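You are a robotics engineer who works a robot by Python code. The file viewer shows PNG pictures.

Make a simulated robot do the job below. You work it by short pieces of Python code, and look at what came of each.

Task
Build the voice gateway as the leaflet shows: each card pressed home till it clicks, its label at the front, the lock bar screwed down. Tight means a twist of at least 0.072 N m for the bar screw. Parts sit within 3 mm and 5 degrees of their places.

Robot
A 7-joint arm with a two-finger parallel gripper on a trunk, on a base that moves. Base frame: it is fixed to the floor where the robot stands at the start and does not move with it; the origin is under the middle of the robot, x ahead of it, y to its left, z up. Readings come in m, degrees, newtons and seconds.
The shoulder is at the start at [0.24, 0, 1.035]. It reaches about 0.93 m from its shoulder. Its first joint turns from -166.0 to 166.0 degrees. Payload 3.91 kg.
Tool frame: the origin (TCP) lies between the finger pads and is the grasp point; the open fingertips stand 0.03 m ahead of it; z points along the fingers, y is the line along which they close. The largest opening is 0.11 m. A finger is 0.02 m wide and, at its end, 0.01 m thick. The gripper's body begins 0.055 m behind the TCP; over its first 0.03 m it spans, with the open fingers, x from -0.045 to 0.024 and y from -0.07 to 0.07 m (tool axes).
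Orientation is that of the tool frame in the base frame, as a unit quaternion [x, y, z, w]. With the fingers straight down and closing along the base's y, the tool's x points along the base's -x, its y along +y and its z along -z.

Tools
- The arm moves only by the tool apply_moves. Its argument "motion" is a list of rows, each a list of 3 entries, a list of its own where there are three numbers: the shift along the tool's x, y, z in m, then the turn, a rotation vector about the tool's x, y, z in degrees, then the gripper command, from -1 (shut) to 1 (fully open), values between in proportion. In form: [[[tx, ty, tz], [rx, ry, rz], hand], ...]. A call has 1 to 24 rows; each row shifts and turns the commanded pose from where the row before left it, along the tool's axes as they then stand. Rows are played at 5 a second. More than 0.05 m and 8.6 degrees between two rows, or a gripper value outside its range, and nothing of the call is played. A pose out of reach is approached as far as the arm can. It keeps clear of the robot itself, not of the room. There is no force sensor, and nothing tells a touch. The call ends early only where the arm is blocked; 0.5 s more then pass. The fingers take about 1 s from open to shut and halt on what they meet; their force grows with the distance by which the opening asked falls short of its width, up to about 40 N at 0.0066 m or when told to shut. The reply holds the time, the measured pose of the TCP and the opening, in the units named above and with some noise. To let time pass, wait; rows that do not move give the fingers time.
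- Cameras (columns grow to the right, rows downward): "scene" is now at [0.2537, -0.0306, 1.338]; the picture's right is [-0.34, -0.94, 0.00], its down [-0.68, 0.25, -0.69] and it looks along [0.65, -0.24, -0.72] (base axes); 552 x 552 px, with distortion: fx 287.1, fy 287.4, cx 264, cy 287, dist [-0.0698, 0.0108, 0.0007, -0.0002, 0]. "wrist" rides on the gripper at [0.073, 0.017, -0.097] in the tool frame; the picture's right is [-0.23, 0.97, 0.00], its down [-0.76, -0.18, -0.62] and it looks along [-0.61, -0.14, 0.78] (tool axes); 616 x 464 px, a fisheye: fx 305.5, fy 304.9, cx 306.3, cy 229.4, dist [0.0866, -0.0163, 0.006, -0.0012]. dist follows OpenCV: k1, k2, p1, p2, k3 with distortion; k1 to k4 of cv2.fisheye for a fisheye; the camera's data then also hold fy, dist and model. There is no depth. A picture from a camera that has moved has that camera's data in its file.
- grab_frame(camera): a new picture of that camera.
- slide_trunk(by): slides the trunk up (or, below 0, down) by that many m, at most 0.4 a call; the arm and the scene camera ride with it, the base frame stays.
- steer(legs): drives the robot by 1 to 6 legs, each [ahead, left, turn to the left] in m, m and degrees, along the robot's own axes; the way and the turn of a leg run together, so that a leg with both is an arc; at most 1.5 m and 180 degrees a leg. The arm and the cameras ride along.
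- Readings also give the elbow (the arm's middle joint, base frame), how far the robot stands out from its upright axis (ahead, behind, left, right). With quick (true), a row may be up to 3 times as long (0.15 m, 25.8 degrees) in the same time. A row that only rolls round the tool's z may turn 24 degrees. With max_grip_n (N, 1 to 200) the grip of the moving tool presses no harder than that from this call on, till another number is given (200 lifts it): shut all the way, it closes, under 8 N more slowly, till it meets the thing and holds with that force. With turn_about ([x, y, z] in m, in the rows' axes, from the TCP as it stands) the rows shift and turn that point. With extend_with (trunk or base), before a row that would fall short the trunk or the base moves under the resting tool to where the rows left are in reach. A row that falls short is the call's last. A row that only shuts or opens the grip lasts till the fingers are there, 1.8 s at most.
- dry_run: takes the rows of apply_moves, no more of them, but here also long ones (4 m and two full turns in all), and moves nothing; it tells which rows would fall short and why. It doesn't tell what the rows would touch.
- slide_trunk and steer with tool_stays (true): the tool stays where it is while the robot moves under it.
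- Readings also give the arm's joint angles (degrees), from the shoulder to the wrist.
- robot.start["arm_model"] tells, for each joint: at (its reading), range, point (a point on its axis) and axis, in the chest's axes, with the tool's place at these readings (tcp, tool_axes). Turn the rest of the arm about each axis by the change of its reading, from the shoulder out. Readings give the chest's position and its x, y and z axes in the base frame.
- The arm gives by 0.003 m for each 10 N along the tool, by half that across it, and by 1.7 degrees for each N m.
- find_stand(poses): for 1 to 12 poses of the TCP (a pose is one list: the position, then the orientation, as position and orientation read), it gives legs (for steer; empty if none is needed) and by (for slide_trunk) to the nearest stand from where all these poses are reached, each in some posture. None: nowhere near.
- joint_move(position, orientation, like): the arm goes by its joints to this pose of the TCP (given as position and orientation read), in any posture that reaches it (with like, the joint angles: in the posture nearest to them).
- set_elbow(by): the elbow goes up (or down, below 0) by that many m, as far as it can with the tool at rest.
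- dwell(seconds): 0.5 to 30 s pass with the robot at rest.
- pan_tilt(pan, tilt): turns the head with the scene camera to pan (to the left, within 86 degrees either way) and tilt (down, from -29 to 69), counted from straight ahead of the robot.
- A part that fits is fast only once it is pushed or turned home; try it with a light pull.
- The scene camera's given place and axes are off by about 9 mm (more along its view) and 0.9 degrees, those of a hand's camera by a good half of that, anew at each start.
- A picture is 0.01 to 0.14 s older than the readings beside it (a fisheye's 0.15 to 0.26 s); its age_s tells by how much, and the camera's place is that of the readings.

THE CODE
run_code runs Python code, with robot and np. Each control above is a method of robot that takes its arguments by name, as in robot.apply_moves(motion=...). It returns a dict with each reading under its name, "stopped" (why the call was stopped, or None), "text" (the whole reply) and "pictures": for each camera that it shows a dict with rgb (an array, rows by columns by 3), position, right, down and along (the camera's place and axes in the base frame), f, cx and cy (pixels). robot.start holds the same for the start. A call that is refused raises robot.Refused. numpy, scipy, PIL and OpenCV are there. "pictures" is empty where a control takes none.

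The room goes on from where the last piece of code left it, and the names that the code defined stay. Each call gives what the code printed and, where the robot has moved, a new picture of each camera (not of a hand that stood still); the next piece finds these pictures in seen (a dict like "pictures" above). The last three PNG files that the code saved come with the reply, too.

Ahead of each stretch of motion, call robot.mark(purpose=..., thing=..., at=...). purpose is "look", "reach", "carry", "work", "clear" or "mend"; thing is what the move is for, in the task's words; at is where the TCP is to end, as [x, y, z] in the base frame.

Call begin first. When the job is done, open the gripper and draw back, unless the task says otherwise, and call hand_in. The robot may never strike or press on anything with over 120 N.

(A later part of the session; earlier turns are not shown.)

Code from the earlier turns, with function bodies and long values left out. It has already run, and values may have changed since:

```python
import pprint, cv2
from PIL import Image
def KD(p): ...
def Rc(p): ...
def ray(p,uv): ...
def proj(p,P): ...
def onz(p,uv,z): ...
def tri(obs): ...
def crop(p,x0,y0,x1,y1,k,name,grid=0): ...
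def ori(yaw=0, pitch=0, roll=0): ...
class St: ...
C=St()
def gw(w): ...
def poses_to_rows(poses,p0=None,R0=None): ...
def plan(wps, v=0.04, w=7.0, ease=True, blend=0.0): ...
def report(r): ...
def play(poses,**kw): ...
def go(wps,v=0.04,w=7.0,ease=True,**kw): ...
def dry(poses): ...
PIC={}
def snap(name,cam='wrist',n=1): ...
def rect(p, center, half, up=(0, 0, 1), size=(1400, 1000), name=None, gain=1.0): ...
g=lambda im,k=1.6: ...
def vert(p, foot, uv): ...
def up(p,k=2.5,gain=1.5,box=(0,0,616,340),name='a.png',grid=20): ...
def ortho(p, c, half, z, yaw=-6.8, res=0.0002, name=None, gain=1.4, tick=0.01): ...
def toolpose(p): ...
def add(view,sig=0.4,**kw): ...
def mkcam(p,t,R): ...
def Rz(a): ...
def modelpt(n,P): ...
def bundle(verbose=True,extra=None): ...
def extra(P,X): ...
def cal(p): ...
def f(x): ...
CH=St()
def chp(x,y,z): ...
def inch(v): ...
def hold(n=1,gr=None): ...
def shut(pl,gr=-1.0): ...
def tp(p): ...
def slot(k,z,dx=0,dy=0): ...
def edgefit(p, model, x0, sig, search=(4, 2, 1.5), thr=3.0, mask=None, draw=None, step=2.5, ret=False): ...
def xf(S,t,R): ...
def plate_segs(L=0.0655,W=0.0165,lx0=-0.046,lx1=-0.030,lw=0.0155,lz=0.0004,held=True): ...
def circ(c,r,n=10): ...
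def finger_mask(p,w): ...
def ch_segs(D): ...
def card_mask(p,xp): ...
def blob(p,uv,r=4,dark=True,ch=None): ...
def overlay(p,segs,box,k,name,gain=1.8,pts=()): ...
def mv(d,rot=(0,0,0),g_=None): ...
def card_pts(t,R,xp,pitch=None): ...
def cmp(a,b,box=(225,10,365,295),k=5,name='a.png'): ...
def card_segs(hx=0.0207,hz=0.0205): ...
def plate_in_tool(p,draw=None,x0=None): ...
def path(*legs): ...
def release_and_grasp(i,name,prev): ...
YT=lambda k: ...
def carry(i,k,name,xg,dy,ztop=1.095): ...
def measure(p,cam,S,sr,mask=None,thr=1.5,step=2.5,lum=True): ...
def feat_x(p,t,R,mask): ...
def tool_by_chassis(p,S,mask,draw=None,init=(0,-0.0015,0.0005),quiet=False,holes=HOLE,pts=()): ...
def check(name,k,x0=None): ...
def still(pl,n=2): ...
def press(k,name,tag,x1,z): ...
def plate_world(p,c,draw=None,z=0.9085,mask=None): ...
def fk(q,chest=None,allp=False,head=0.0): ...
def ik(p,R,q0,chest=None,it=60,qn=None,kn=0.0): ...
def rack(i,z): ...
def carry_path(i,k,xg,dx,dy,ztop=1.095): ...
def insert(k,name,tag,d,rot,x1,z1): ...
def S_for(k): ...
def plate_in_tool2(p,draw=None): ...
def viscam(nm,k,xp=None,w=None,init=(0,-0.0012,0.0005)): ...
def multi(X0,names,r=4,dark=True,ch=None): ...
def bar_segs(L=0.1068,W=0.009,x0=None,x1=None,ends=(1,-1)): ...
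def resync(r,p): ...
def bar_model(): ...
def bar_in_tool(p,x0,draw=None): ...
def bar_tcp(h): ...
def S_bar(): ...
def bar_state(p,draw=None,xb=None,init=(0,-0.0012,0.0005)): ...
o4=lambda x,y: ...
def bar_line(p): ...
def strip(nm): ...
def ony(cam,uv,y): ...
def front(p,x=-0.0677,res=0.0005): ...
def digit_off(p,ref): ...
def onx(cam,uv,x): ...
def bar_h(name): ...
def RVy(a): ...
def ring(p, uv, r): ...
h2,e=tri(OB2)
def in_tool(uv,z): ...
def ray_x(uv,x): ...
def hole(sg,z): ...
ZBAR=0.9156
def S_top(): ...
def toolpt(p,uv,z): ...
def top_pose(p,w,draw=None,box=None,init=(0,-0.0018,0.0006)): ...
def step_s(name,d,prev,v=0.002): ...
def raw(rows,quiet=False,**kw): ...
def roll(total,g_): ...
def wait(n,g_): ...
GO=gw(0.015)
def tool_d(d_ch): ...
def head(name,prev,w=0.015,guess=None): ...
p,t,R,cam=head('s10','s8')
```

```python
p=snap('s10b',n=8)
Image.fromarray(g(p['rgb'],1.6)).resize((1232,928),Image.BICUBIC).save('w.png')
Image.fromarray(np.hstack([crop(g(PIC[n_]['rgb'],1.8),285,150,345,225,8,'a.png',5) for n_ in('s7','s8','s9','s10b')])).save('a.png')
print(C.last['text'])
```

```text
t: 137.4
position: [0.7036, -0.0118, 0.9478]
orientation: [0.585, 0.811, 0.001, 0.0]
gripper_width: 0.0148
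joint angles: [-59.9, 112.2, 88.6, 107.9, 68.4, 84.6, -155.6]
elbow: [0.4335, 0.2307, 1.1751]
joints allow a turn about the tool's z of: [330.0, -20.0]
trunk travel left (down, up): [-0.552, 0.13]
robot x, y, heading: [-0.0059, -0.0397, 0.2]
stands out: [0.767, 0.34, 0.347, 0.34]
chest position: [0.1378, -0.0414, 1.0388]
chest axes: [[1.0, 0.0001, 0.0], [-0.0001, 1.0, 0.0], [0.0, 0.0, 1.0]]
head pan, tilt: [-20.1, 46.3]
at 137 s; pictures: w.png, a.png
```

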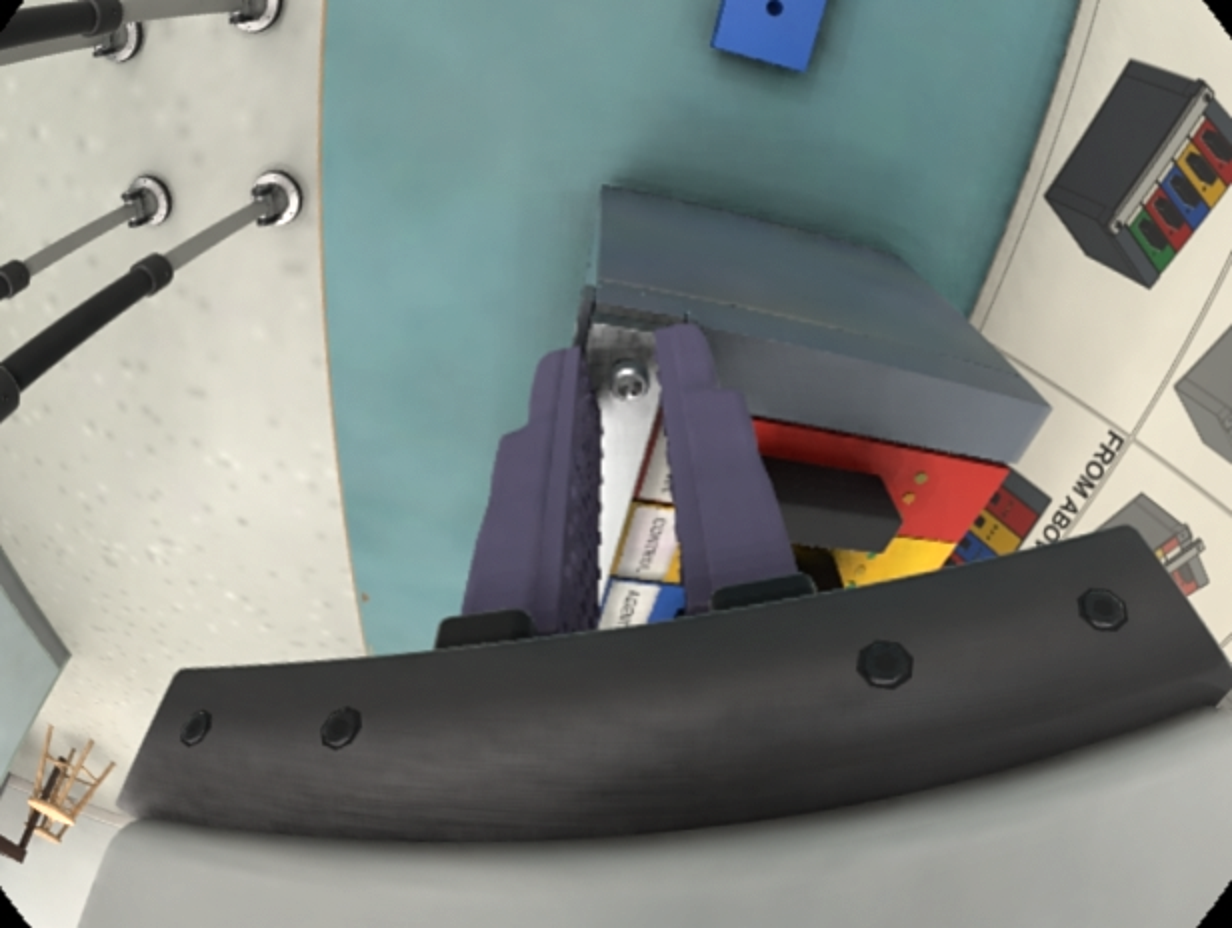

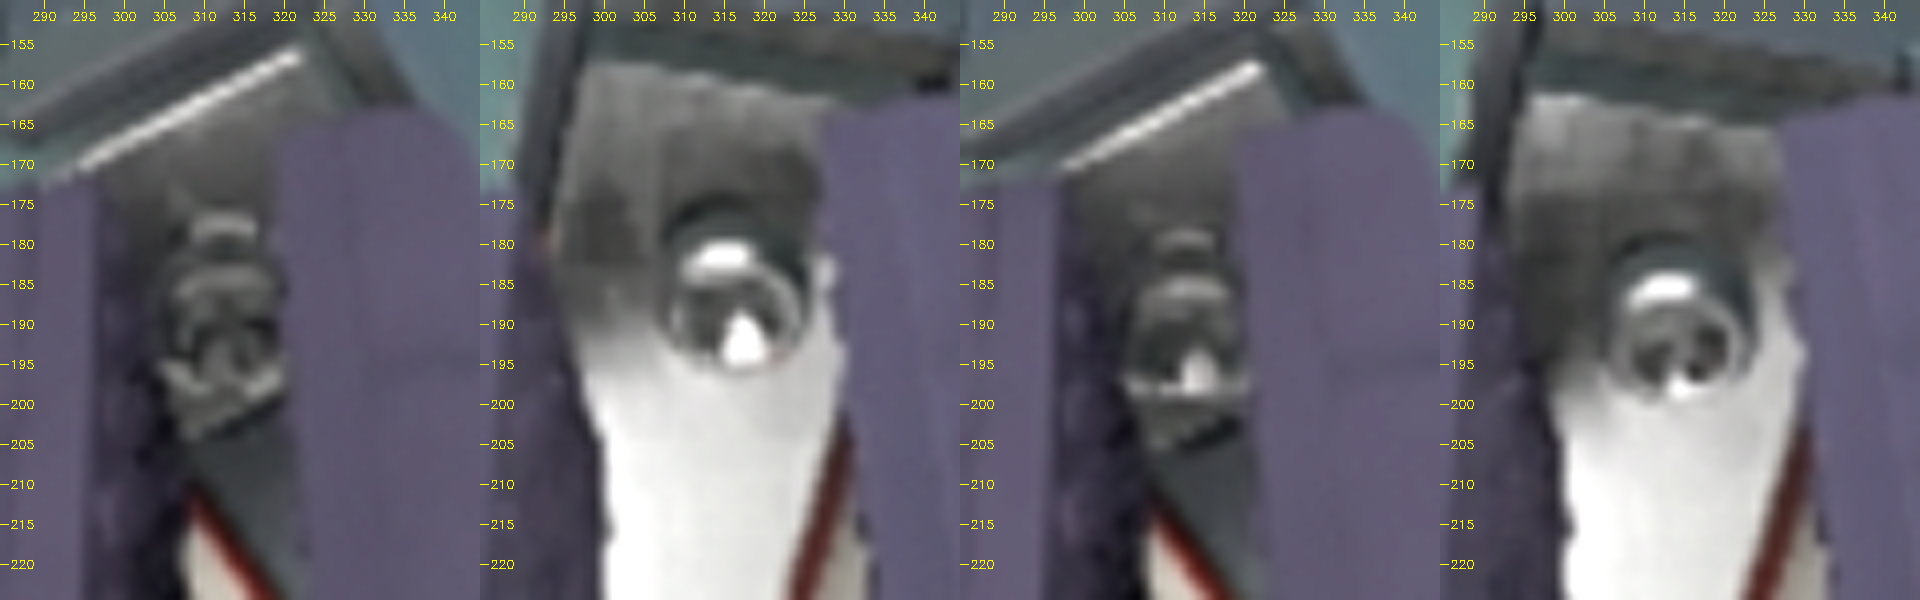

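```python
robot.mark(purpose='work',thing='left bar screw',at=[float(v) for v in hole(1,0.9475)])
r=raw(wait(1,-1)+[[tool_d((0,0,-1.4)),[0,0,0],-1]]+roll(312,-1)+wait(2,-1))
p=snap('s11c',n=4)
r=raw(wait(1,GO)+[[tool_d((0,0,0.9)),[0,0,0],GO]]+roll(-312,GO)+wait(2,GO))
p,t,R,cam=head('s11','s10')
```

```text
t 141.7 pos [0.7052, -0.0126, 0.9479] err mm [ 0.7 -0.7  0.3] rot [-0.16 -0.2   0.05] w 0.0079 stop None
  q [-58.1, 97.4, 78.0, 107.8, 79.2, 98.8, 152.4] elbow [0.4538, 0.243, 1.0883] chest [0.137, -0.0404, 1.0363]
t 145.8 pos [0.7029, -0.0119, 0.9477] err mm [-1.6  0.  -0.8] rot [-0.07 -0.09  0.24] w 0.0149 stop None
  q [-59.9, 111.1, 87.9, 107.9, 69.3, 85.4, -156.0] elbow [0.4353, 0.2343, 1.1668] chest [0.1371, -0.0421, 1.0379]
shift mm [ 1.06 -2.93 -0.93] deg [ 0.21  0.04 -0.4 ] n 116 med 0.32 [0.19, -0.46, -1.02, 0.1, 0.26, -0.89, -0.22] holes None
tool [-57.47  96.79 946.41] tilt [0.08 0.2 ] cmd [-57.8   98.15 948.5 ]
at 146 s; pictures: scene, wrist, a.png
```

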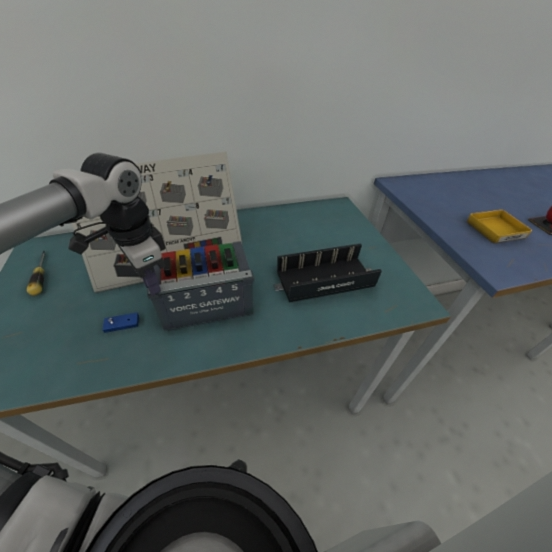

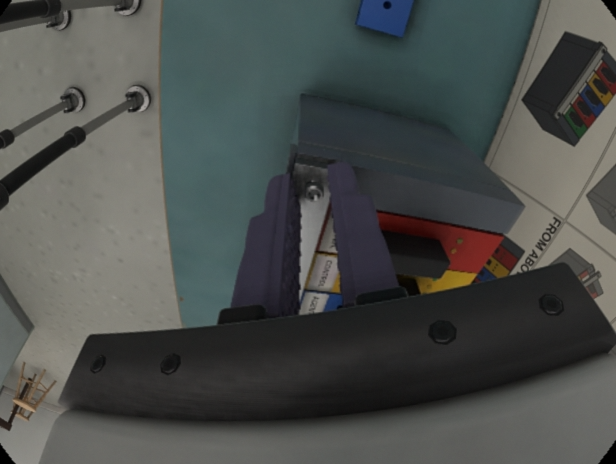

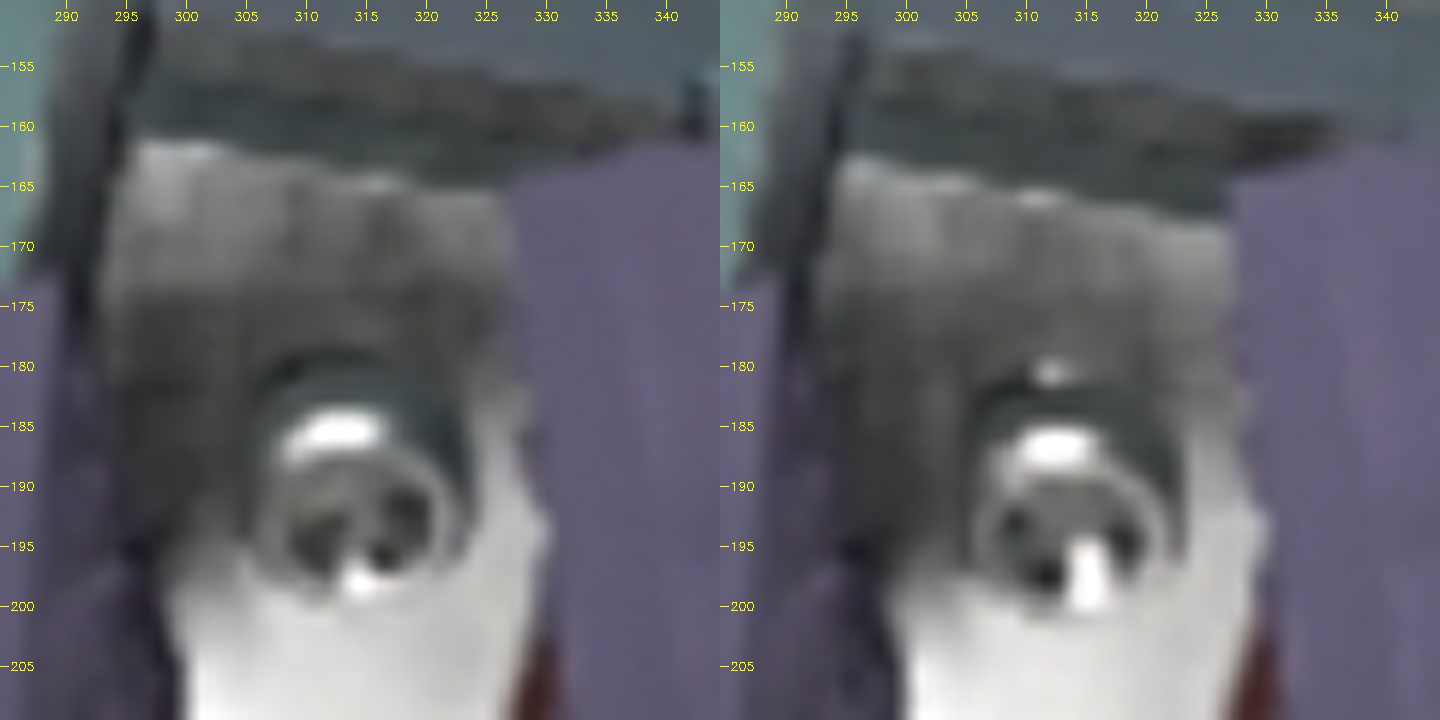

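```python
def hl(p,c):
    im=p['rgb'].astype(float).mean(2); x0,y0=int(c[0]),int(c[1])
    w=im[y0-3:y0+3,x0-6:x0+7]; w=np.clip(w-w.max()*0.6,0,None); yy,xx=np.mgrid[y0-3:y0+3,x0-6:x0+7]
    return np.array([(w*xx).sum(),(w*yy).sum()])/w.sum()
def endrow(p,y0,x0=305,x1=322):
    im=cv2.GaussianBlur(p['rgb'].astype(float).mean(2),(0,0),0.6); out=[]
    for x in range(x0,x1):
        yc=int(round(y0+(x-313)*0.15)); s=im[yc-4:yc+5,x]; d=np.diff(s); d=np.clip(d-0.4*d.max(),0,None); out.append(yc-4+0.5+(d*np.arange(len(d))).sum()/d.sum()-(x-313)*0.15)
    return np.mean(out),np.std(out)
CAMS={}
for n_,c,y0 in (('s8',(315,181),159),('s10',(313,185),163),('s10b',(313,185),163),('s11',(313,187),165)):
    p=PIC[n_]; t,R,cam=top_pose(p,0.015); CAMS[n_]=cam; u=hl(p,c); e=endrow(p,y0)
    print(n_,'hl',u.round(2),'end',np.round(e,2),'diff',round(u[1]-e[0],2),'hl on z=922',(inch(onz(cam,u,0.922))*1e3).round(2),'end',(inch(onz(cam,(313,e[0]),ZBAR))*1e3).round(2))
```

```text
shift mm [-1.05 -1.51  1.07] deg [ 0.16  0.05 -0.64] n 119 med 0.37 [0.24, -0.55, -0.83, -0.3, 0.2, 0.34, -0.44, -0.29] holes None
tool [-58.6   95.7  950.99] tilt [-0.02  0.15] cmd [-57.8   98.15 948.5 ]
s8 hl [314.89 181.7 ] end [158.93   0.31] diff 22.77 hl on z=922 [-58.2   98.84 922.  ] end [-60.55 106.73 915.6 ]
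shift mm [ 0.53 -1.94 -0.32] deg [ 0.18  0.02 -0.8 ] n 116 med 0.3 [0.14, -0.42, -1.03, 0.16, 0.19, -0.96, -0.19] holes None
tool [-57.55  96.15 947.26] tilt [-0.04  0.2 ] cmd [-57.8   98.15 948.5 ]
s10 hl [312.6  185.56] end [163.47   0.3 ] diff 22.09 hl on z=922 [-58.27  99.27 922.  ] end [-59.47 106.75 915.6 ]
shift mm [ 0.53 -1.95 -0.32] deg [ 0.18  0.02 -0.8 ] n 116 med 0.28 [0.13, -0.44, -1.0, 0.16, 0.19, -0.96, -0.2] holes None
tool [-57.55  96.15 947.26] tilt [-0.04  0.2 ] cmd [-57.8   98.15 948.5 ]
s10b hl [312.6  185.56] end [163.49   0.29] diff 22.08 hl on z=922 [-58.26  99.27 922.  ] end [-59.47 106.74 915.6 ]
shift mm [ 1.06 -2.93 -0.93] deg [ 0.21  0.04 -0.4 ] n 116 med 0.32 [0.19, -0.46, -1.02, 0.1, 0.26, -0.89, -0.22] holes None
tool [-57.47  96.79 946.41] tilt [0.08 0.2 ] cmd [-57.8   98.15 948.5 ]
s11 hl [312.45 186.94] end [165.63   0.32] diff 21.31 hl on z=922 [-58.18  99.69 922.  ] end [-59.25 106.74 915.6 ]
at 146 s; pictures: none, as the robot has not moved
```

```python
def meas(n_,c=None,y0=None,show=True):
    p=PIC[n_]; t,R,cam=top_pose(p,0.015); CAMS[n_]=cam
    if c is None: c=np.round(proj(cam,chp(-0.0582,0.1000,0.922))).ravel()
    u=hl(p,c); u=hl(p,np.round(u)+[0,0.5]); print(n_,'hl',u.round(2),'on z=922',(inch(onz(cam,u,0.922))*1e3).round(2))
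robot.mark(purpose='work',thing='left bar screw',at=[float(v) for v in hole(1,0.9475)])
r=raw(wait(1,-1)+[[tool_d((0,0,-0.7)),[0,0,0],-1]]+roll(312,-1)+wait(2,-1))
p=snap('s12c',n=4)
r=raw(wait(1,GO)+[[tool_d((0,0,0.7)),[0,0,0],GO]]+roll(-312,GO)+wait(2,GO))
p,t,R,cam=head('s12','s11'); meas('s12')
```

```text
t 149.8 pos [0.7035, -0.0118, 0.9471] err mm [-1.   0.1 -0.7] rot [-0.22  0.05 -0.28] w 0.0079 stop None
  q [-58.1, 96.5, 77.7, 107.9, 79.7, 99.4, 152.8] elbow [0.4561, 0.243, 1.0843] chest [0.1371, -0.0422, 1.0379]
t 153.6 pos [0.7051, -0.0106, 0.9482] err mm [ 0.6  1.3 -0.3] rot [ 0.21 -0.29  0.24] w 0.0149 stop None
  q [-59.8, 109.6, 86.7, 107.9, 70.5, 86.9, -156.6] elbow [0.4389, 0.2349, 1.1585] chest [0.1372, -0.042, 1.0377]
shift mm [-0.08 -1.8   0.55] deg [ 0.13 -0.   -0.81] n 117 med 0.3 [0.15, -0.43, -1.06, 0.11, 0.27, -1.02, -0.16] holes None
tool [-57.65  96.12 947.03] tilt [0.11 0.24] cmd [-57.8   98.15 948.5 ]
shift mm [-0.08 -1.8   0.55] deg [ 0.13 -0.   -0.81] n 117 med 0.3 [0.15, -0.43, -1.06, 0.11, 0.27, -1.02, -0.16] holes None
tool [-57.65  96.12 947.03] tilt [0.11 0.24] cmd [-57.8   98.15 948.5 ]
s12 hl [312.82 184.13] on z=922 [-58.37 100.11 922.  ]
at 154 s; pictures: scene, wrist, a.png
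```

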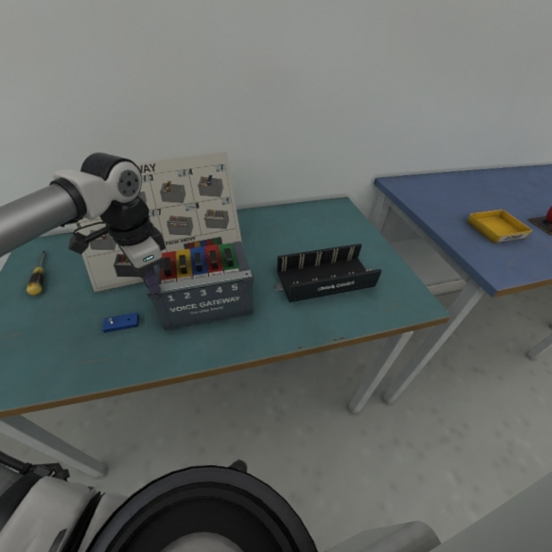

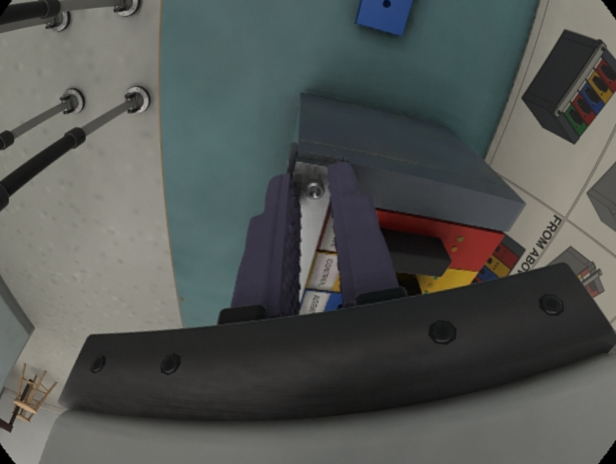

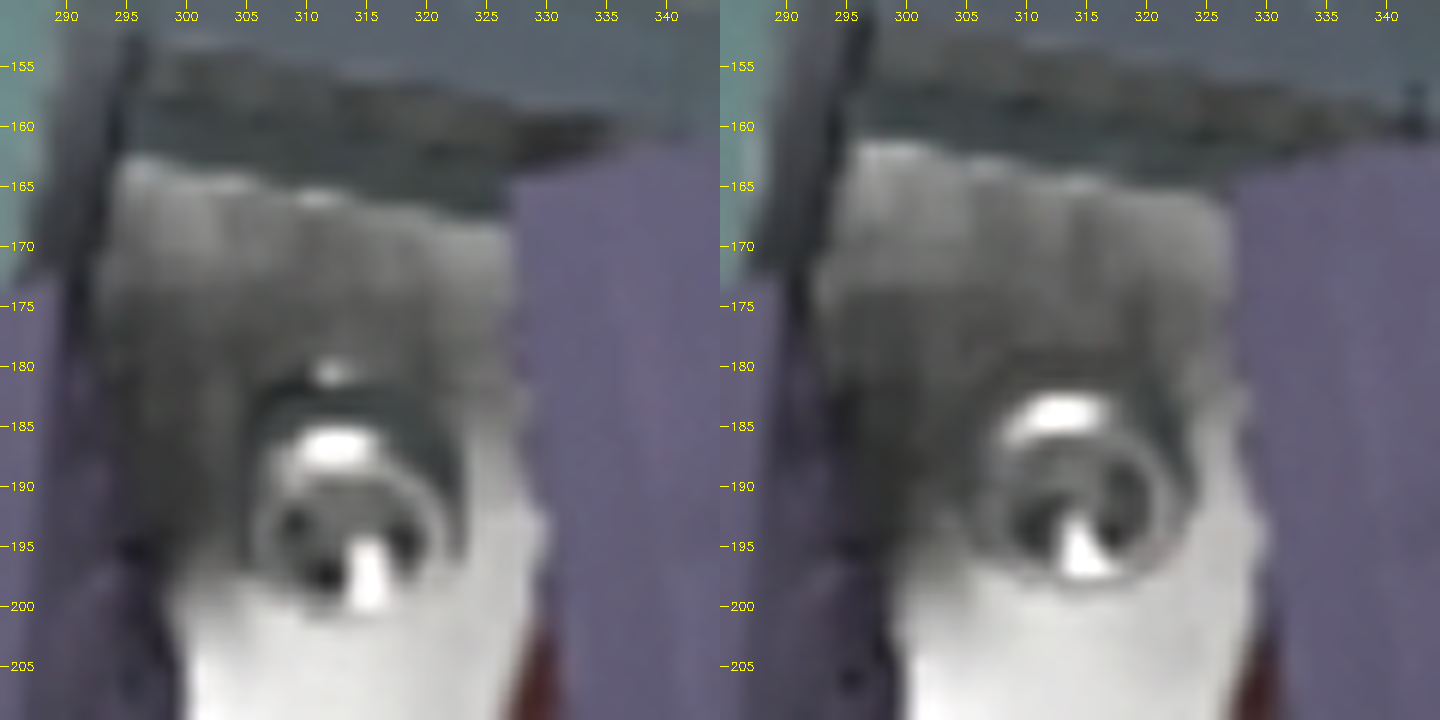

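```python
robot.mark(purpose='work',thing='left bar screw',at=[float(v) for v in hole(1,0.9475)])
r=raw(wait(1,-1)+[[tool_d((0,0,-0.7)),[0,0,0],-1]]+roll(312,-1)+wait(2,-1),max_grip_n=28)
p=snap('s13c',n=4)
r=raw(wait(1,GO)+[[tool_d((0,0,0.7)),[0,0,0],GO]]+roll(-312,GO)+wait(2,GO))
p,t,R,cam=head('s13','s12'); meas('s13')
```

```text
t 158.0 pos [0.7037, -0.0125, 0.9476] err mm [-0.8 -0.6 -0.2] rot [ 0.25  0.06 -0.17] w 0.008 stop None
  q [-57.8, 96.3, 77.4, 107.9, 80.2, 100.0, 152.3] elbow [0.4551, 0.2416, 1.0846] chest [0.1385, -0.0405, 1.036]
t 162.4 pos [0.7041, -0.0116, 0.9482] err mm [-0.4  0.3 -0.3] rot [-0.04 -0.25  0.08] w 0.0148 stop None
  q [-60.0, 112.6, 88.9, 108.1, 68.2, 83.9, -155.5] elbow [0.4316, 0.2273, 1.1756] chest [0.1371, -0.0405, 1.0375]
shift mm [ 1.72 -2.68 -0.08] deg [ 0.28  0.02 -0.65] n 118 med 0.29 [0.18, -0.49, -0.85, -0.2, 0.14, 0.23, -1.07, -0.21] holes None
tool [-57.71  96.23 947.25] tilt [0.   0.27] cmd [-57.8   98.15 948.5 ]
shift mm [ 1.72 -2.68 -0.08] deg [ 0.28  0.02 -0.65] n 118 med 0.29 [0.18, -0.49, -0.85, -0.2, 0.14, 0.23, -1.07, -0.21] holes None
tool [-57.71  96.23 947.25] tilt [0.   0.27] cmd [-57.8   98.15 948.5 ]
s13 hl [313.02 183.45] on z=922 [-58.44 100.46 922.  ]
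at 162 s; pictures: scene, wrist, a.png
```

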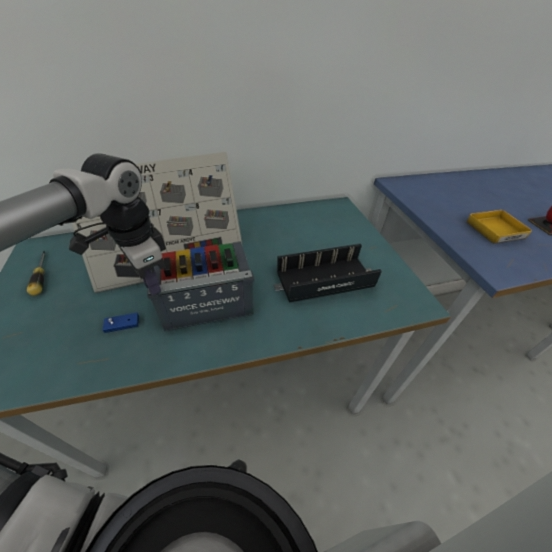

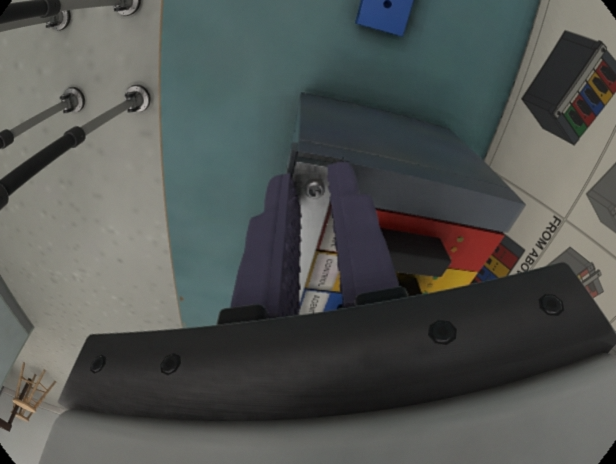

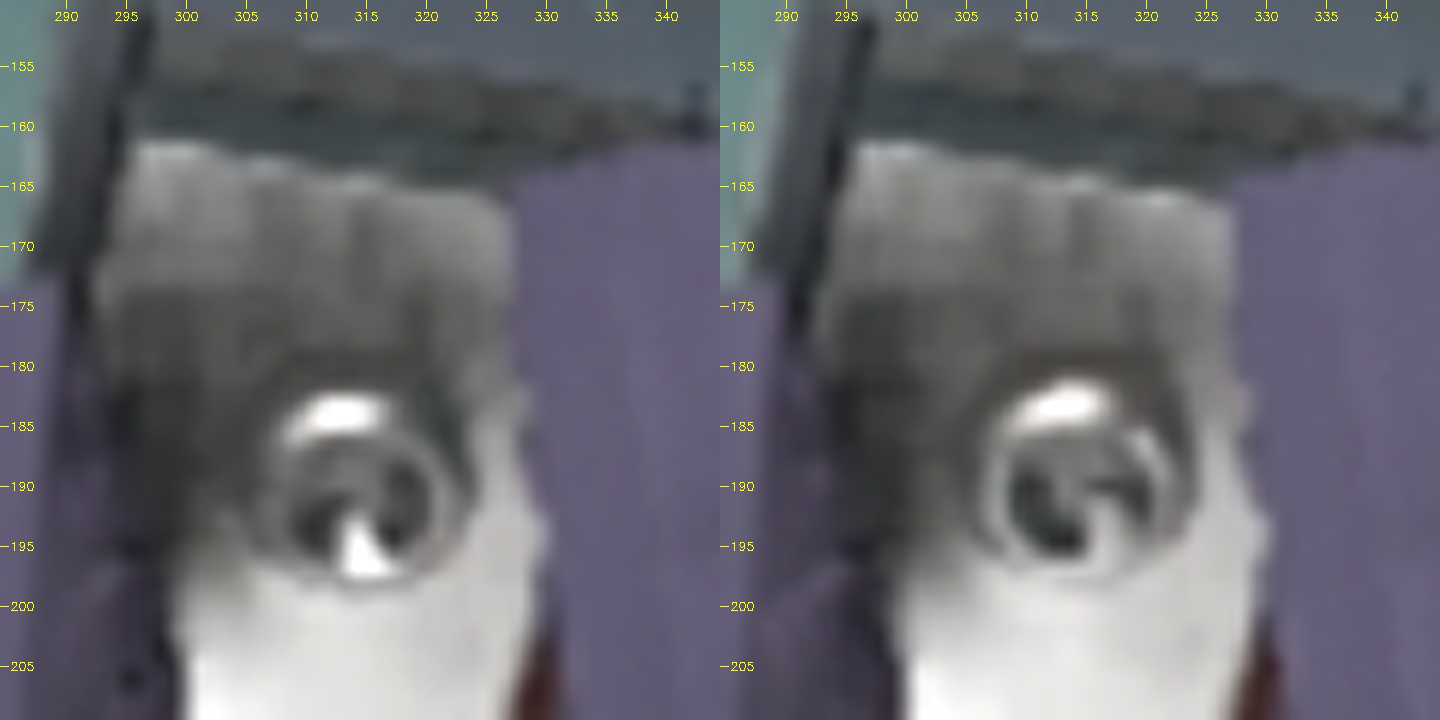

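```python
robot.mark(purpose='work',thing='left bar screw',at=[float(v) for v in hole(1,0.9475)])
r=raw(wait(1,-1)+[[tool_d((0,0,-0.7)),[0,0,0],-1]]+roll(210,-1)+wait(2,-1),max_grip_n=200)
p=snap('s14c',n=4)
r=raw(wait(1,GO)+[[tool_d((0,0,0.7)),[0,0,0],GO]]+roll(-210,GO)+wait(2,GO))
p,t,R,cam=head('s14','s13'); meas('s14')
```

```text
t 165.7 pos [0.7048, -0.0127, 0.9473] err mm [ 0.3 -0.8 -0.5] rot [-0.18 -0.14 -0.01] w 0.0074 stop None
  q [-58.1, 97.6, 78.3, 107.8, 79.0, 98.4, 50.6] elbow [0.4552, 0.2415, 1.0931] chest [0.1372, -0.0411, 1.0368]
t 168.9 pos [0.7044, -0.0109, 0.9485] err mm [-0.1  1.  -0. ] rot [-0.09  0.07 -0.08] w 0.0152 stop None
  q [-60.0, 110.8, 87.6, 107.9, 69.4, 85.8, -155.7] elbow [0.4353, 0.2324, 1.1661] chest [0.1371, -0.041, 1.0371]
shift mm [ 0.63 -1.35 -0.22] deg [ 0.13  0.02 -0.25] n 115 med 0.3 [0.14, -0.45, -0.95, 1.53, 0.07, 0.23, -0.93, -0.12] holes None
tool [-57.89  97.01 947.35] tilt [-0.08 -0.02] cmd [-57.8   98.15 948.5 ]
shift mm [ 0.63 -1.35 -0.22] deg [ 0.13  0.02 -0.25] n 115 med 0.3 [0.14, -0.45, -0.95, 1.53, 0.07, 0.23, -0.93, -0.12] holes None
tool [-57.89  97.01 947.35] tilt [-0.08 -0.02] cmd [-57.8   98.15 948.5 ]
s14 hl [313.08 184.1 ] on z=922 [-58.57 100.75 922.  ]
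at 169 s; pictures: scene, wrist, a.png
```

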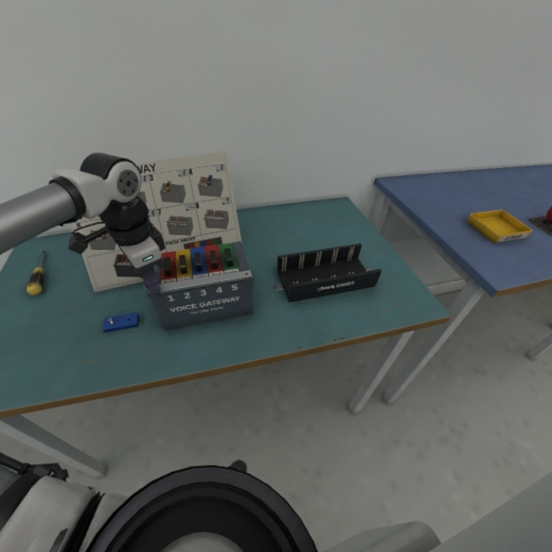

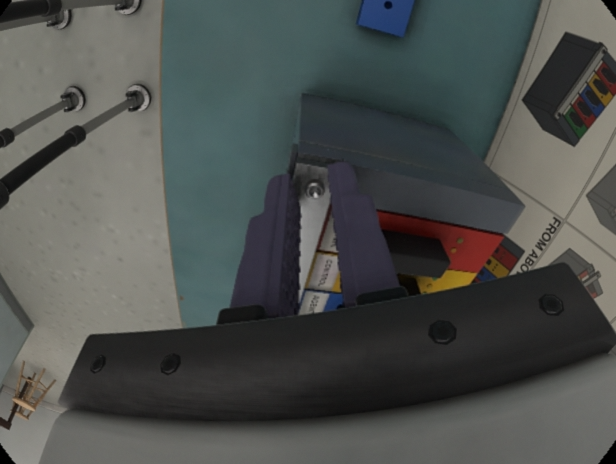

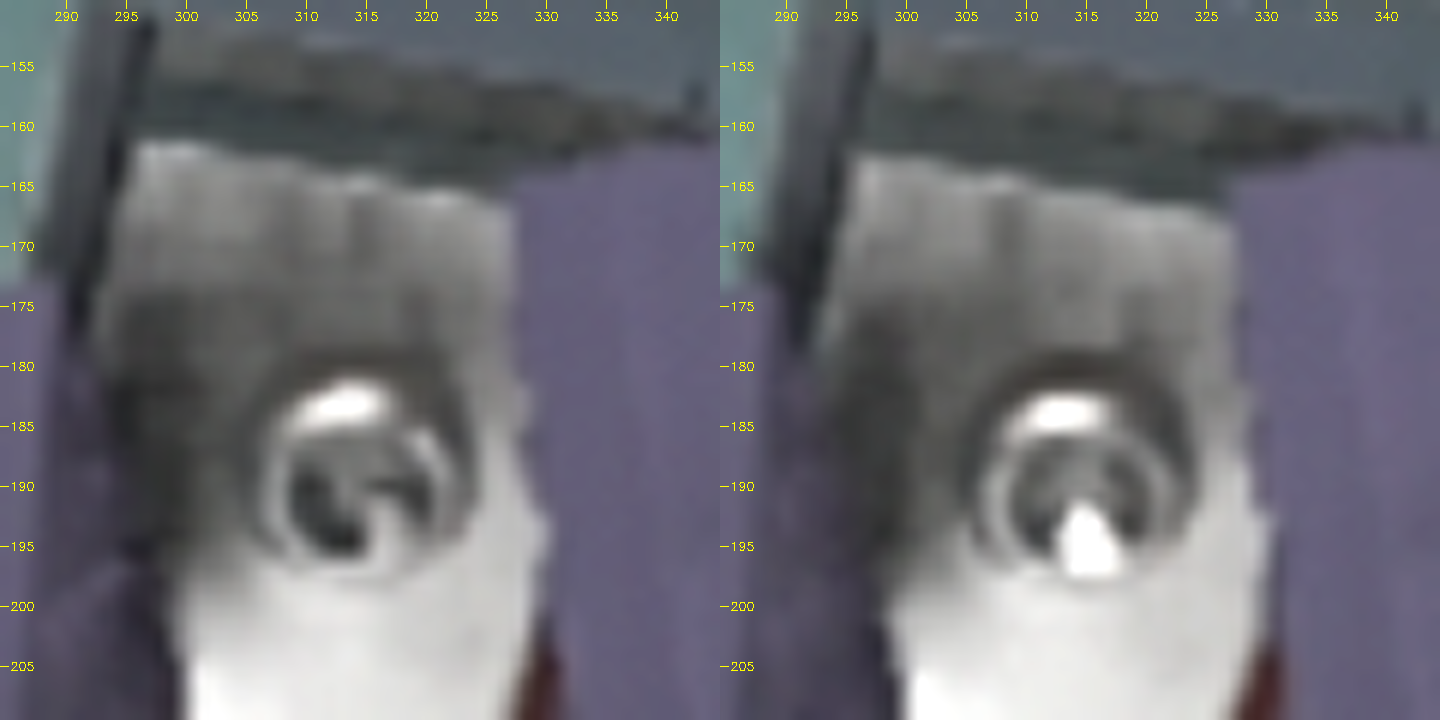

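```python
robot.mark(purpose='work',thing='left bar screw',at=[float(v) for v in hole(1,0.947)])
r=raw([[tool_d((0,0,-1.3)),[0,0,0],GO]]+wait(1,-1)+roll(312,-1)+wait(2,-1))
p=snap('s15c',n=4)
r=raw(wait(1,GO)+[[tool_d((0,0,0.7)),[0,0,0],GO]]+roll(-312,GO)+wait(2,GO))
p,t,R,cam=head('s15','s14'); meas('s15')
```

```text
t 172.6 pos [0.7039, -0.0126, 0.9459] err mm [-0.6 -0.7 -1.3] rot [ 0.09 -0.14  0.19] w 0.0075 stop None
  q [-58.0, 96.9, 78.0, 108.0, 79.8, 99.1, 152.1] elbow [0.4559, 0.2452, 1.0895] chest [0.1379, -0.0406, 1.0366]
t 176.8 pos [0.7043, -0.0118, 0.9473] err mm [-0.2  0.1 -0.6] rot [0.16 0.03 0.24] w 0.0146 stop None
  q [-59.8, 109.4, 86.9, 108.1, 70.7, 86.8, -156.7] elbow [0.439, 0.2336, 1.1598] chest [0.1375, -0.0407, 1.037]
shift mm [-1.43 -2.31 -0.77] deg [ 0.13  0.06 -0.79] n 115 med 0.28 [0.18, -0.37, -1.13, 0.08, 0.26, -0.73, -0.18] holes None
tool [-58.05  95.9  946.19] tilt [0.15 0.2 ] cmd [-57.8   98.15 947.9 ]
shift mm [-1.43 -2.31 -0.77] deg [ 0.13  0.06 -0.79] n 115 med 0.28 [0.18, -0.37, -1.13, 0.08, 0.26, -0.73, -0.18] holes None
tool [-58.05  95.9  946.19] tilt [0.15 0.2 ] cmd [-57.8   98.15 947.9 ]
s15 hl [313.75 182.81] on z=922 [-58.62 101.05 922.  ]
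at 177 s; pictures: scene, wrist, a.png
```

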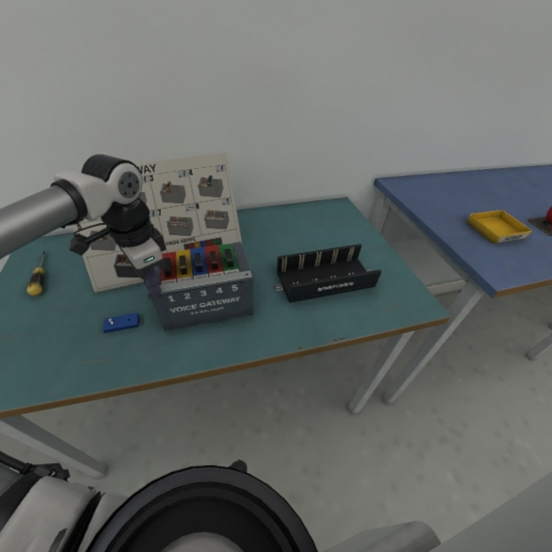

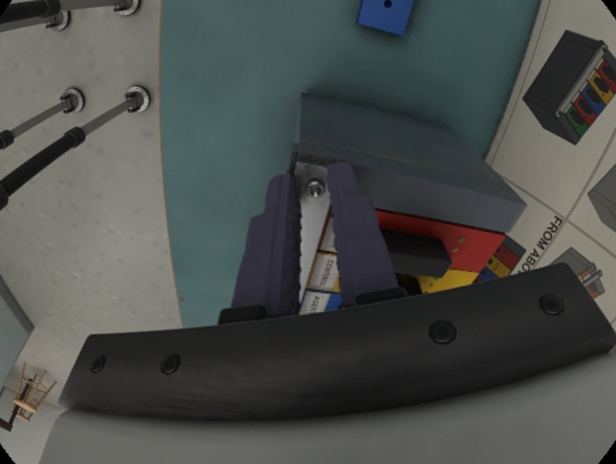

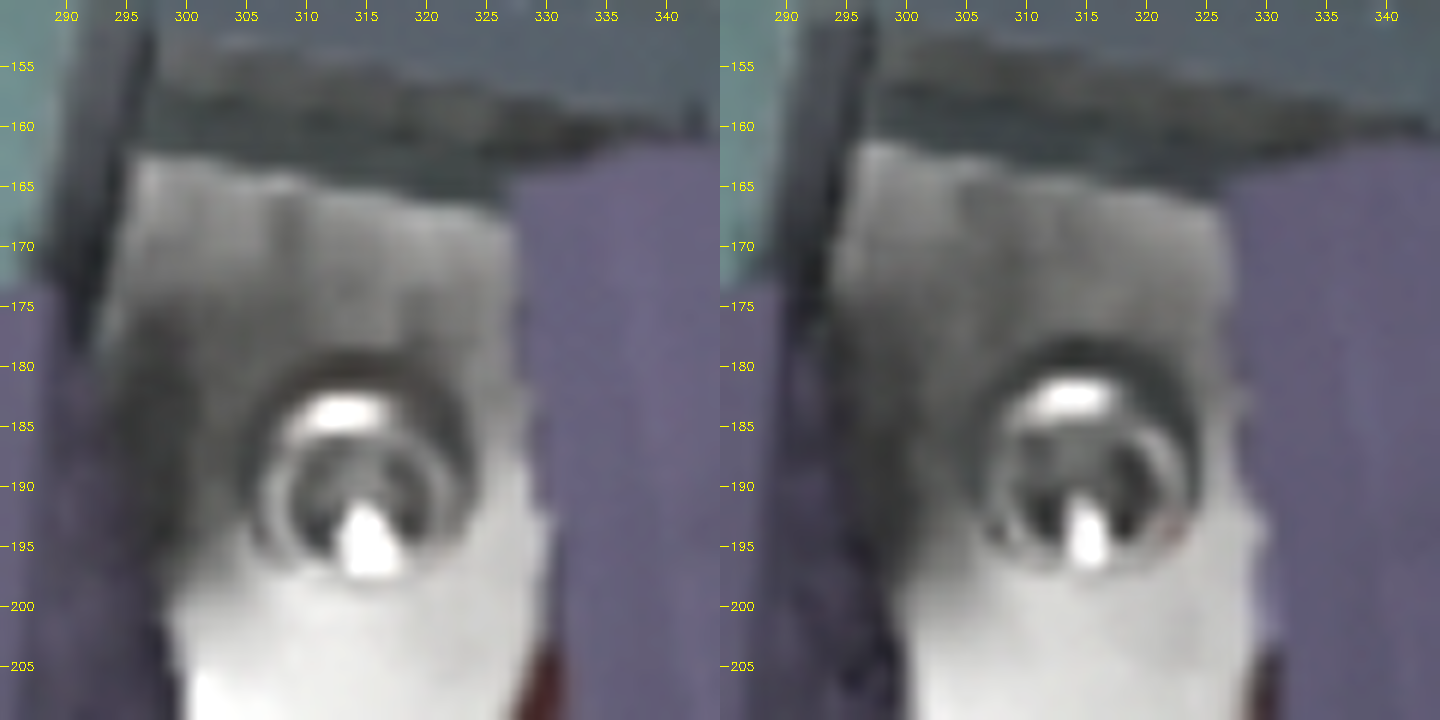

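```python
robot.mark(purpose='work',thing='left bar screw',at=[float(v) for v in hole(1,0.947)])
r=raw([[tool_d((0,0,-0.7)),[0,0,0],GO]]+wait(1,-1)+roll(135,-1)+wait(2,-1))
p=snap('s16c',n=4)
r=raw(wait(1,GO)+[[tool_d((0,0,0.7)),[0,0,0],GO]]+roll(-135,GO)+wait(2,GO))
p,t,R,cam=head('s16','s15'); meas('s16')
```

```text
t 179.5 pos [0.7045, -0.0118, 0.9469] err mm [-0.   0.1 -0.3] rot [-0.14 -0.08 -0.12] w 0.0073 stop None
  q [-58.3, 98.2, 78.7, 107.9, 78.6, 98.0, -24.3] elbow [0.4526, 0.2472, 1.0959] chest [0.1374, -0.0411, 1.0362]
t 182.1 pos [0.7045, -0.0122, 0.9473] err mm [-0.  -0.3 -0.6] rot [ 0.03 -0.16  0.24] w 0.0152 stop None
  q [-59.7, 109.9, 87.0, 107.9, 70.3, 86.8, -156.6] elbow [0.4403, 0.2337, 1.1595] chest [0.138, -0.0408, 1.0365]
shift mm [ 0.04 -2.52  0.74] deg [ 0.13  0.   -0.51] n 117 med 0.29 [0.15, -0.44, -1.04, 1.56, 0.07, 0.14, -0.78, -0.16] holes None
tool [-57.58  95.95 946.51] tilt [-0.03  0.3 ] cmd [-57.8   98.15 947.9 ]
shift mm [ 0.04 -2.52  0.74] deg [ 0.13  0.   -0.51] n 117 med 0.29 [0.15, -0.44, -1.04, 1.56, 0.07, 0.14, -0.78, -0.16] holes None
tool [-57.58  95.95 946.51] tilt [-0.03  0.3 ] cmd [-57.8   98.15 947.9 ]
s16 hl [312.76 182.57] on z=922 [-58.65 100.99 922.  ]
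at 182 s; pictures: scene, wrist, a.png
```

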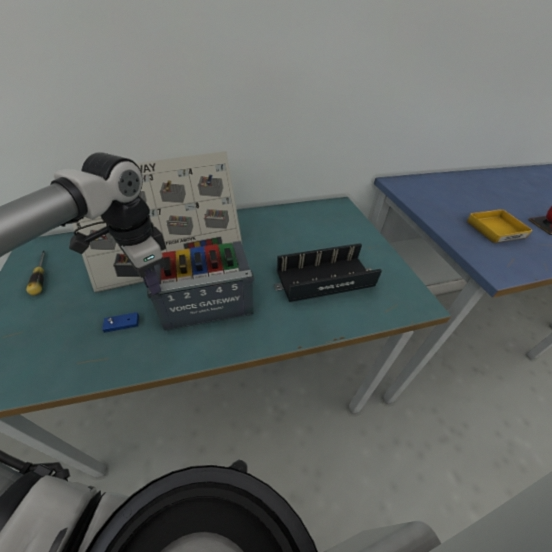

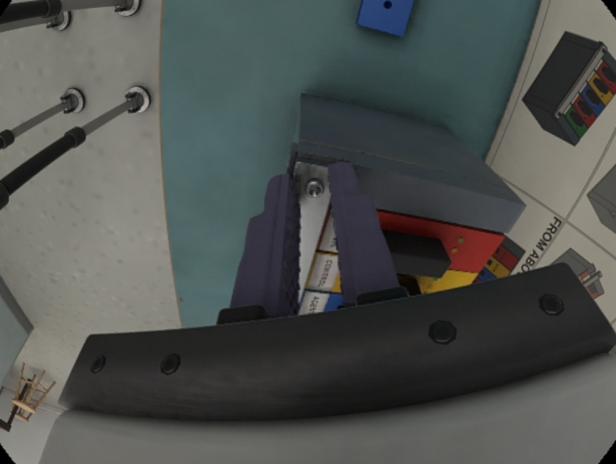

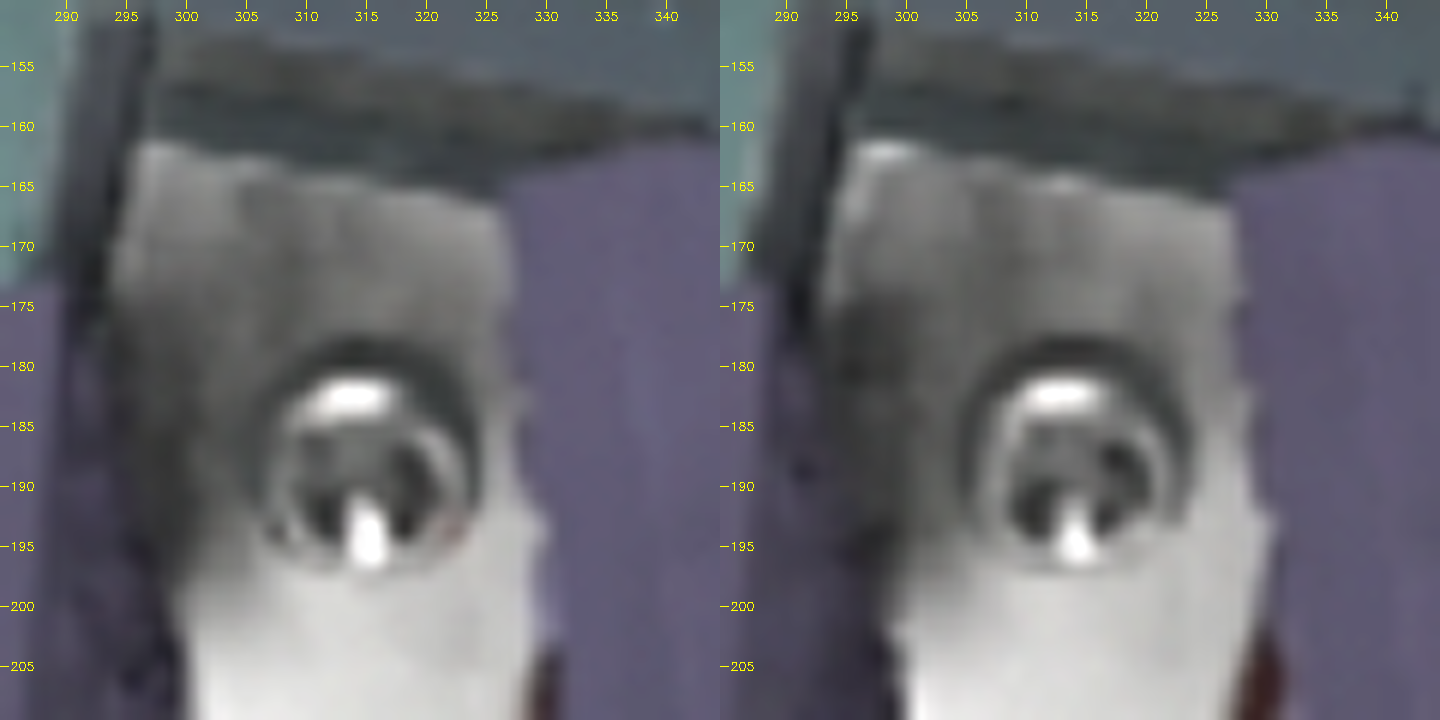

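```python
def strip(names,file,gain=1.1,k=16,h=11):
    out=[]
    for n_ in names:
        p=PIC[n_]; u=HL[n_]; c=u+[1.3,7.0]
        M=np.array([[k,0,-(c[0]-h)*k],[0,k,-(c[1]-h)*k]],float)
        im=cv2.warpAffine(g(p['rgb'],gain),M,(2*h*k,2*h*k),flags=cv2.INTER_LANCZOS4); cv2.putText(im,n_,(5,20),0,.7,(255,255,0),2); out.append(im)
    rows=[np.hstack(out[i:i+4]+[np.zeros_like(out[0])]*(4-len(out[i:i+4]))) for i in range(0,len(out),4)]
    Image.fromarray(np.vstack(rows)).save(file)
HL={'s8':(314.89,181.7),'s10':(312.6,185.56),'s11':(312.45,186.94),'s12':(312.82,184.13),'s13':(313.02,183.45),'s14':(313.08,184.1),'s15':(313.75,182.81),'s16':(312.76,182.57)}
HL={k:np.array(v) for k,v in HL.items()}
strip(list(HL),'a.png',1.3)
for n_ in HL:
    e=endrow(PIC[n_],{'s8':159,'s11':165,'s14':165}.get(n_,164)); cam=CAMS[n_]
    print(n_, round(inch(onz(cam,HL[n_],0.922))[1]*1e3-inch(onz(cam,(313,e[0]),ZBAR))[1]*1e3,2))
```

```text
s8 -7.89
s10 -7.47
s11 -7.05
s12 -6.61
s13 -6.26
s14 -5.95
s15 -5.68
s16 -5.72
at 182 s; pictures: a.png
```

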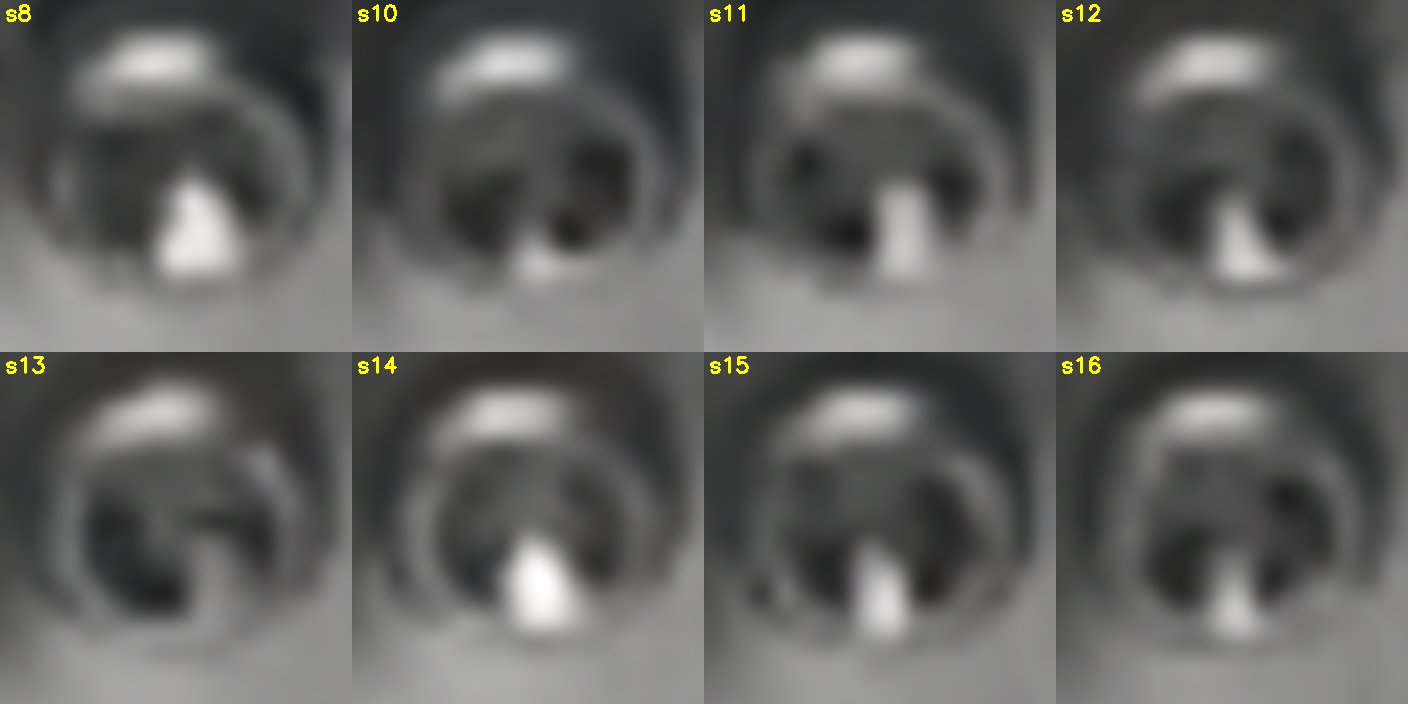

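```python
print(h2, inch(np.array(h2))*1e3 if np.ndim(h2) else None)
YW=275
print(CH.R.T@RVy(YW).apply([1,0,0]), CH.R.T@RVy(YW).apply([0,1,0]))
G20=gw(0.020)
pl=path(([(chp(-0.0578,0.0985,0.962),None,GO)],0.012),
        ([(chp(-0.050,0.135,0.968),RVy(290),G20),(chp(-0.032,0.200,0.945),RVy(281),G20),(chp(-0.021,0.228,0.900),RVy(YW),G20)],0.04),
        ([(chp(-0.0192,0.2307,0.865),RVy(YW),G20)],0.022),([(chp(-0.0192,0.2307,0.848),RVy(YW),G20)],0.012))
print(len(pl)); r=dry(pl); print(r.keys())
sv=(C.p,C.R,C.g)
pl2=pl+[(chp(-0.0192,0.2307,0.8306),RVy(YW),G20),(chp(-0.0192,0.2307,0.98),RVy(YW),G20),(hole(-1,0.99),RVy(270),G20),(hole(-1,0.947),RVy(270),G20)]
r=dry(pl2)
```

```text
[0.7576 0.1137 0.8035] [-20.0618 229.2254 803.5432]
[-0.0872  0.9962  0.    ] [0.9962 0.0872 0.    ]
11
every row is in reach
dict_keys(['stopped', 'text', 'every row is in reach', 'pictures'])
every row is in reach
at 182 s; pictures: scene, wrist
```

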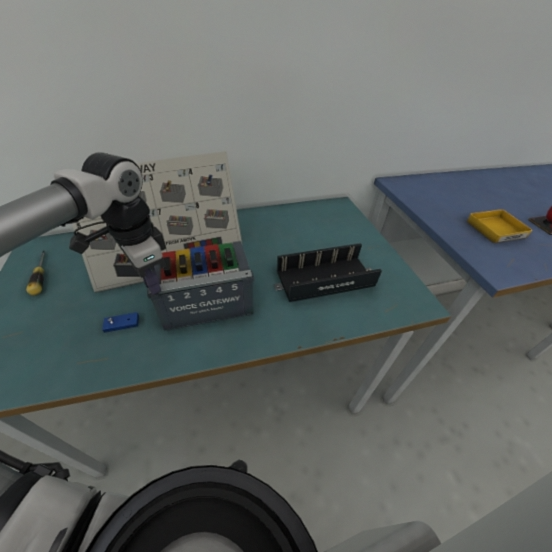

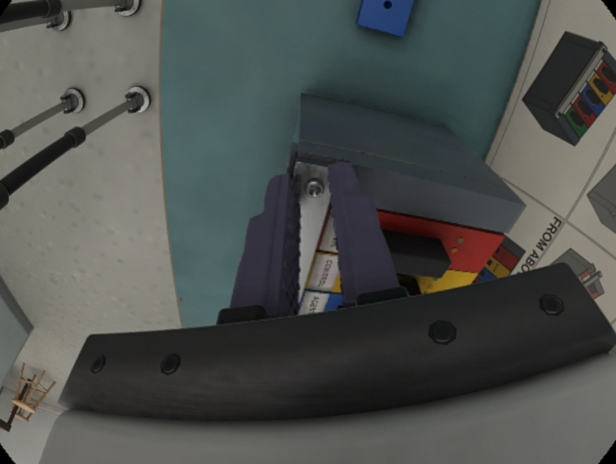

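```python
robot.mark(purpose='reach',thing='second bar screw',at=[float(v) for v in chp(-0.0192,0.2307,0.8306)])
r=play(still(pl,2))
p=snap('t0',n=8); cam=cal(p); print(r['text'])
t,R=toolpose(p); print('tool',inch(t)*1e3,CH.R.T@R.apply([0,0,1])*57.3)
u0=np.ravel(proj(cam,h2)); print(u0)
crop(g(p['rgb'],1.6),270,110,370,210,9,'a.png',10)
```

```text
t 184.8 pos [0.7593, 0.1152, 0.847] err mm [ 0.7  0.1 -1. ] rot [0.   0.16 0.06] w 0.0202 stop None
  q [-63.2, 97.9, 95.2, 93.6, 82.4, 84.5, -117.8] elbow [0.4285, 0.2637, 1.082] chest [0.1381, -0.0407, 1.0366]
t: 184.8
position: [0.7593, 0.1152, 0.847]
orientation: [0.718, 0.696, -0.001, -0.001]
gripper_width: 0.0202
joint angles: [-63.2, 97.9, 95.2, 93.6, 82.4, 84.5, -117.8]
elbow: [0.4285, 0.2637, 1.082]
joints allow a turn about the tool's z of: [290.0, -50.0]
trunk travel left (down, up): [-0.552, 0.13]
robot x, y, heading: [-0.006, -0.0397, 0.2]
stands out: [0.818, 0.34, 0.373, 0.34]
chest position: [0.1381, -0.0407, 1.0366]
chest axes: [[1.0, 0.0001, 0.0001], [-0.0001, 1.0, 0.0], [-0.0001, 0.0, 1.0]]
head pan, tilt: [-20.1, 46.3]
tool [-20.3399 230.249  846.627 ] [ -0.1805   0.0055 -57.2997]
[313.153  174.5272]
at 185 s; pictures: scene, wrist, a.png
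```

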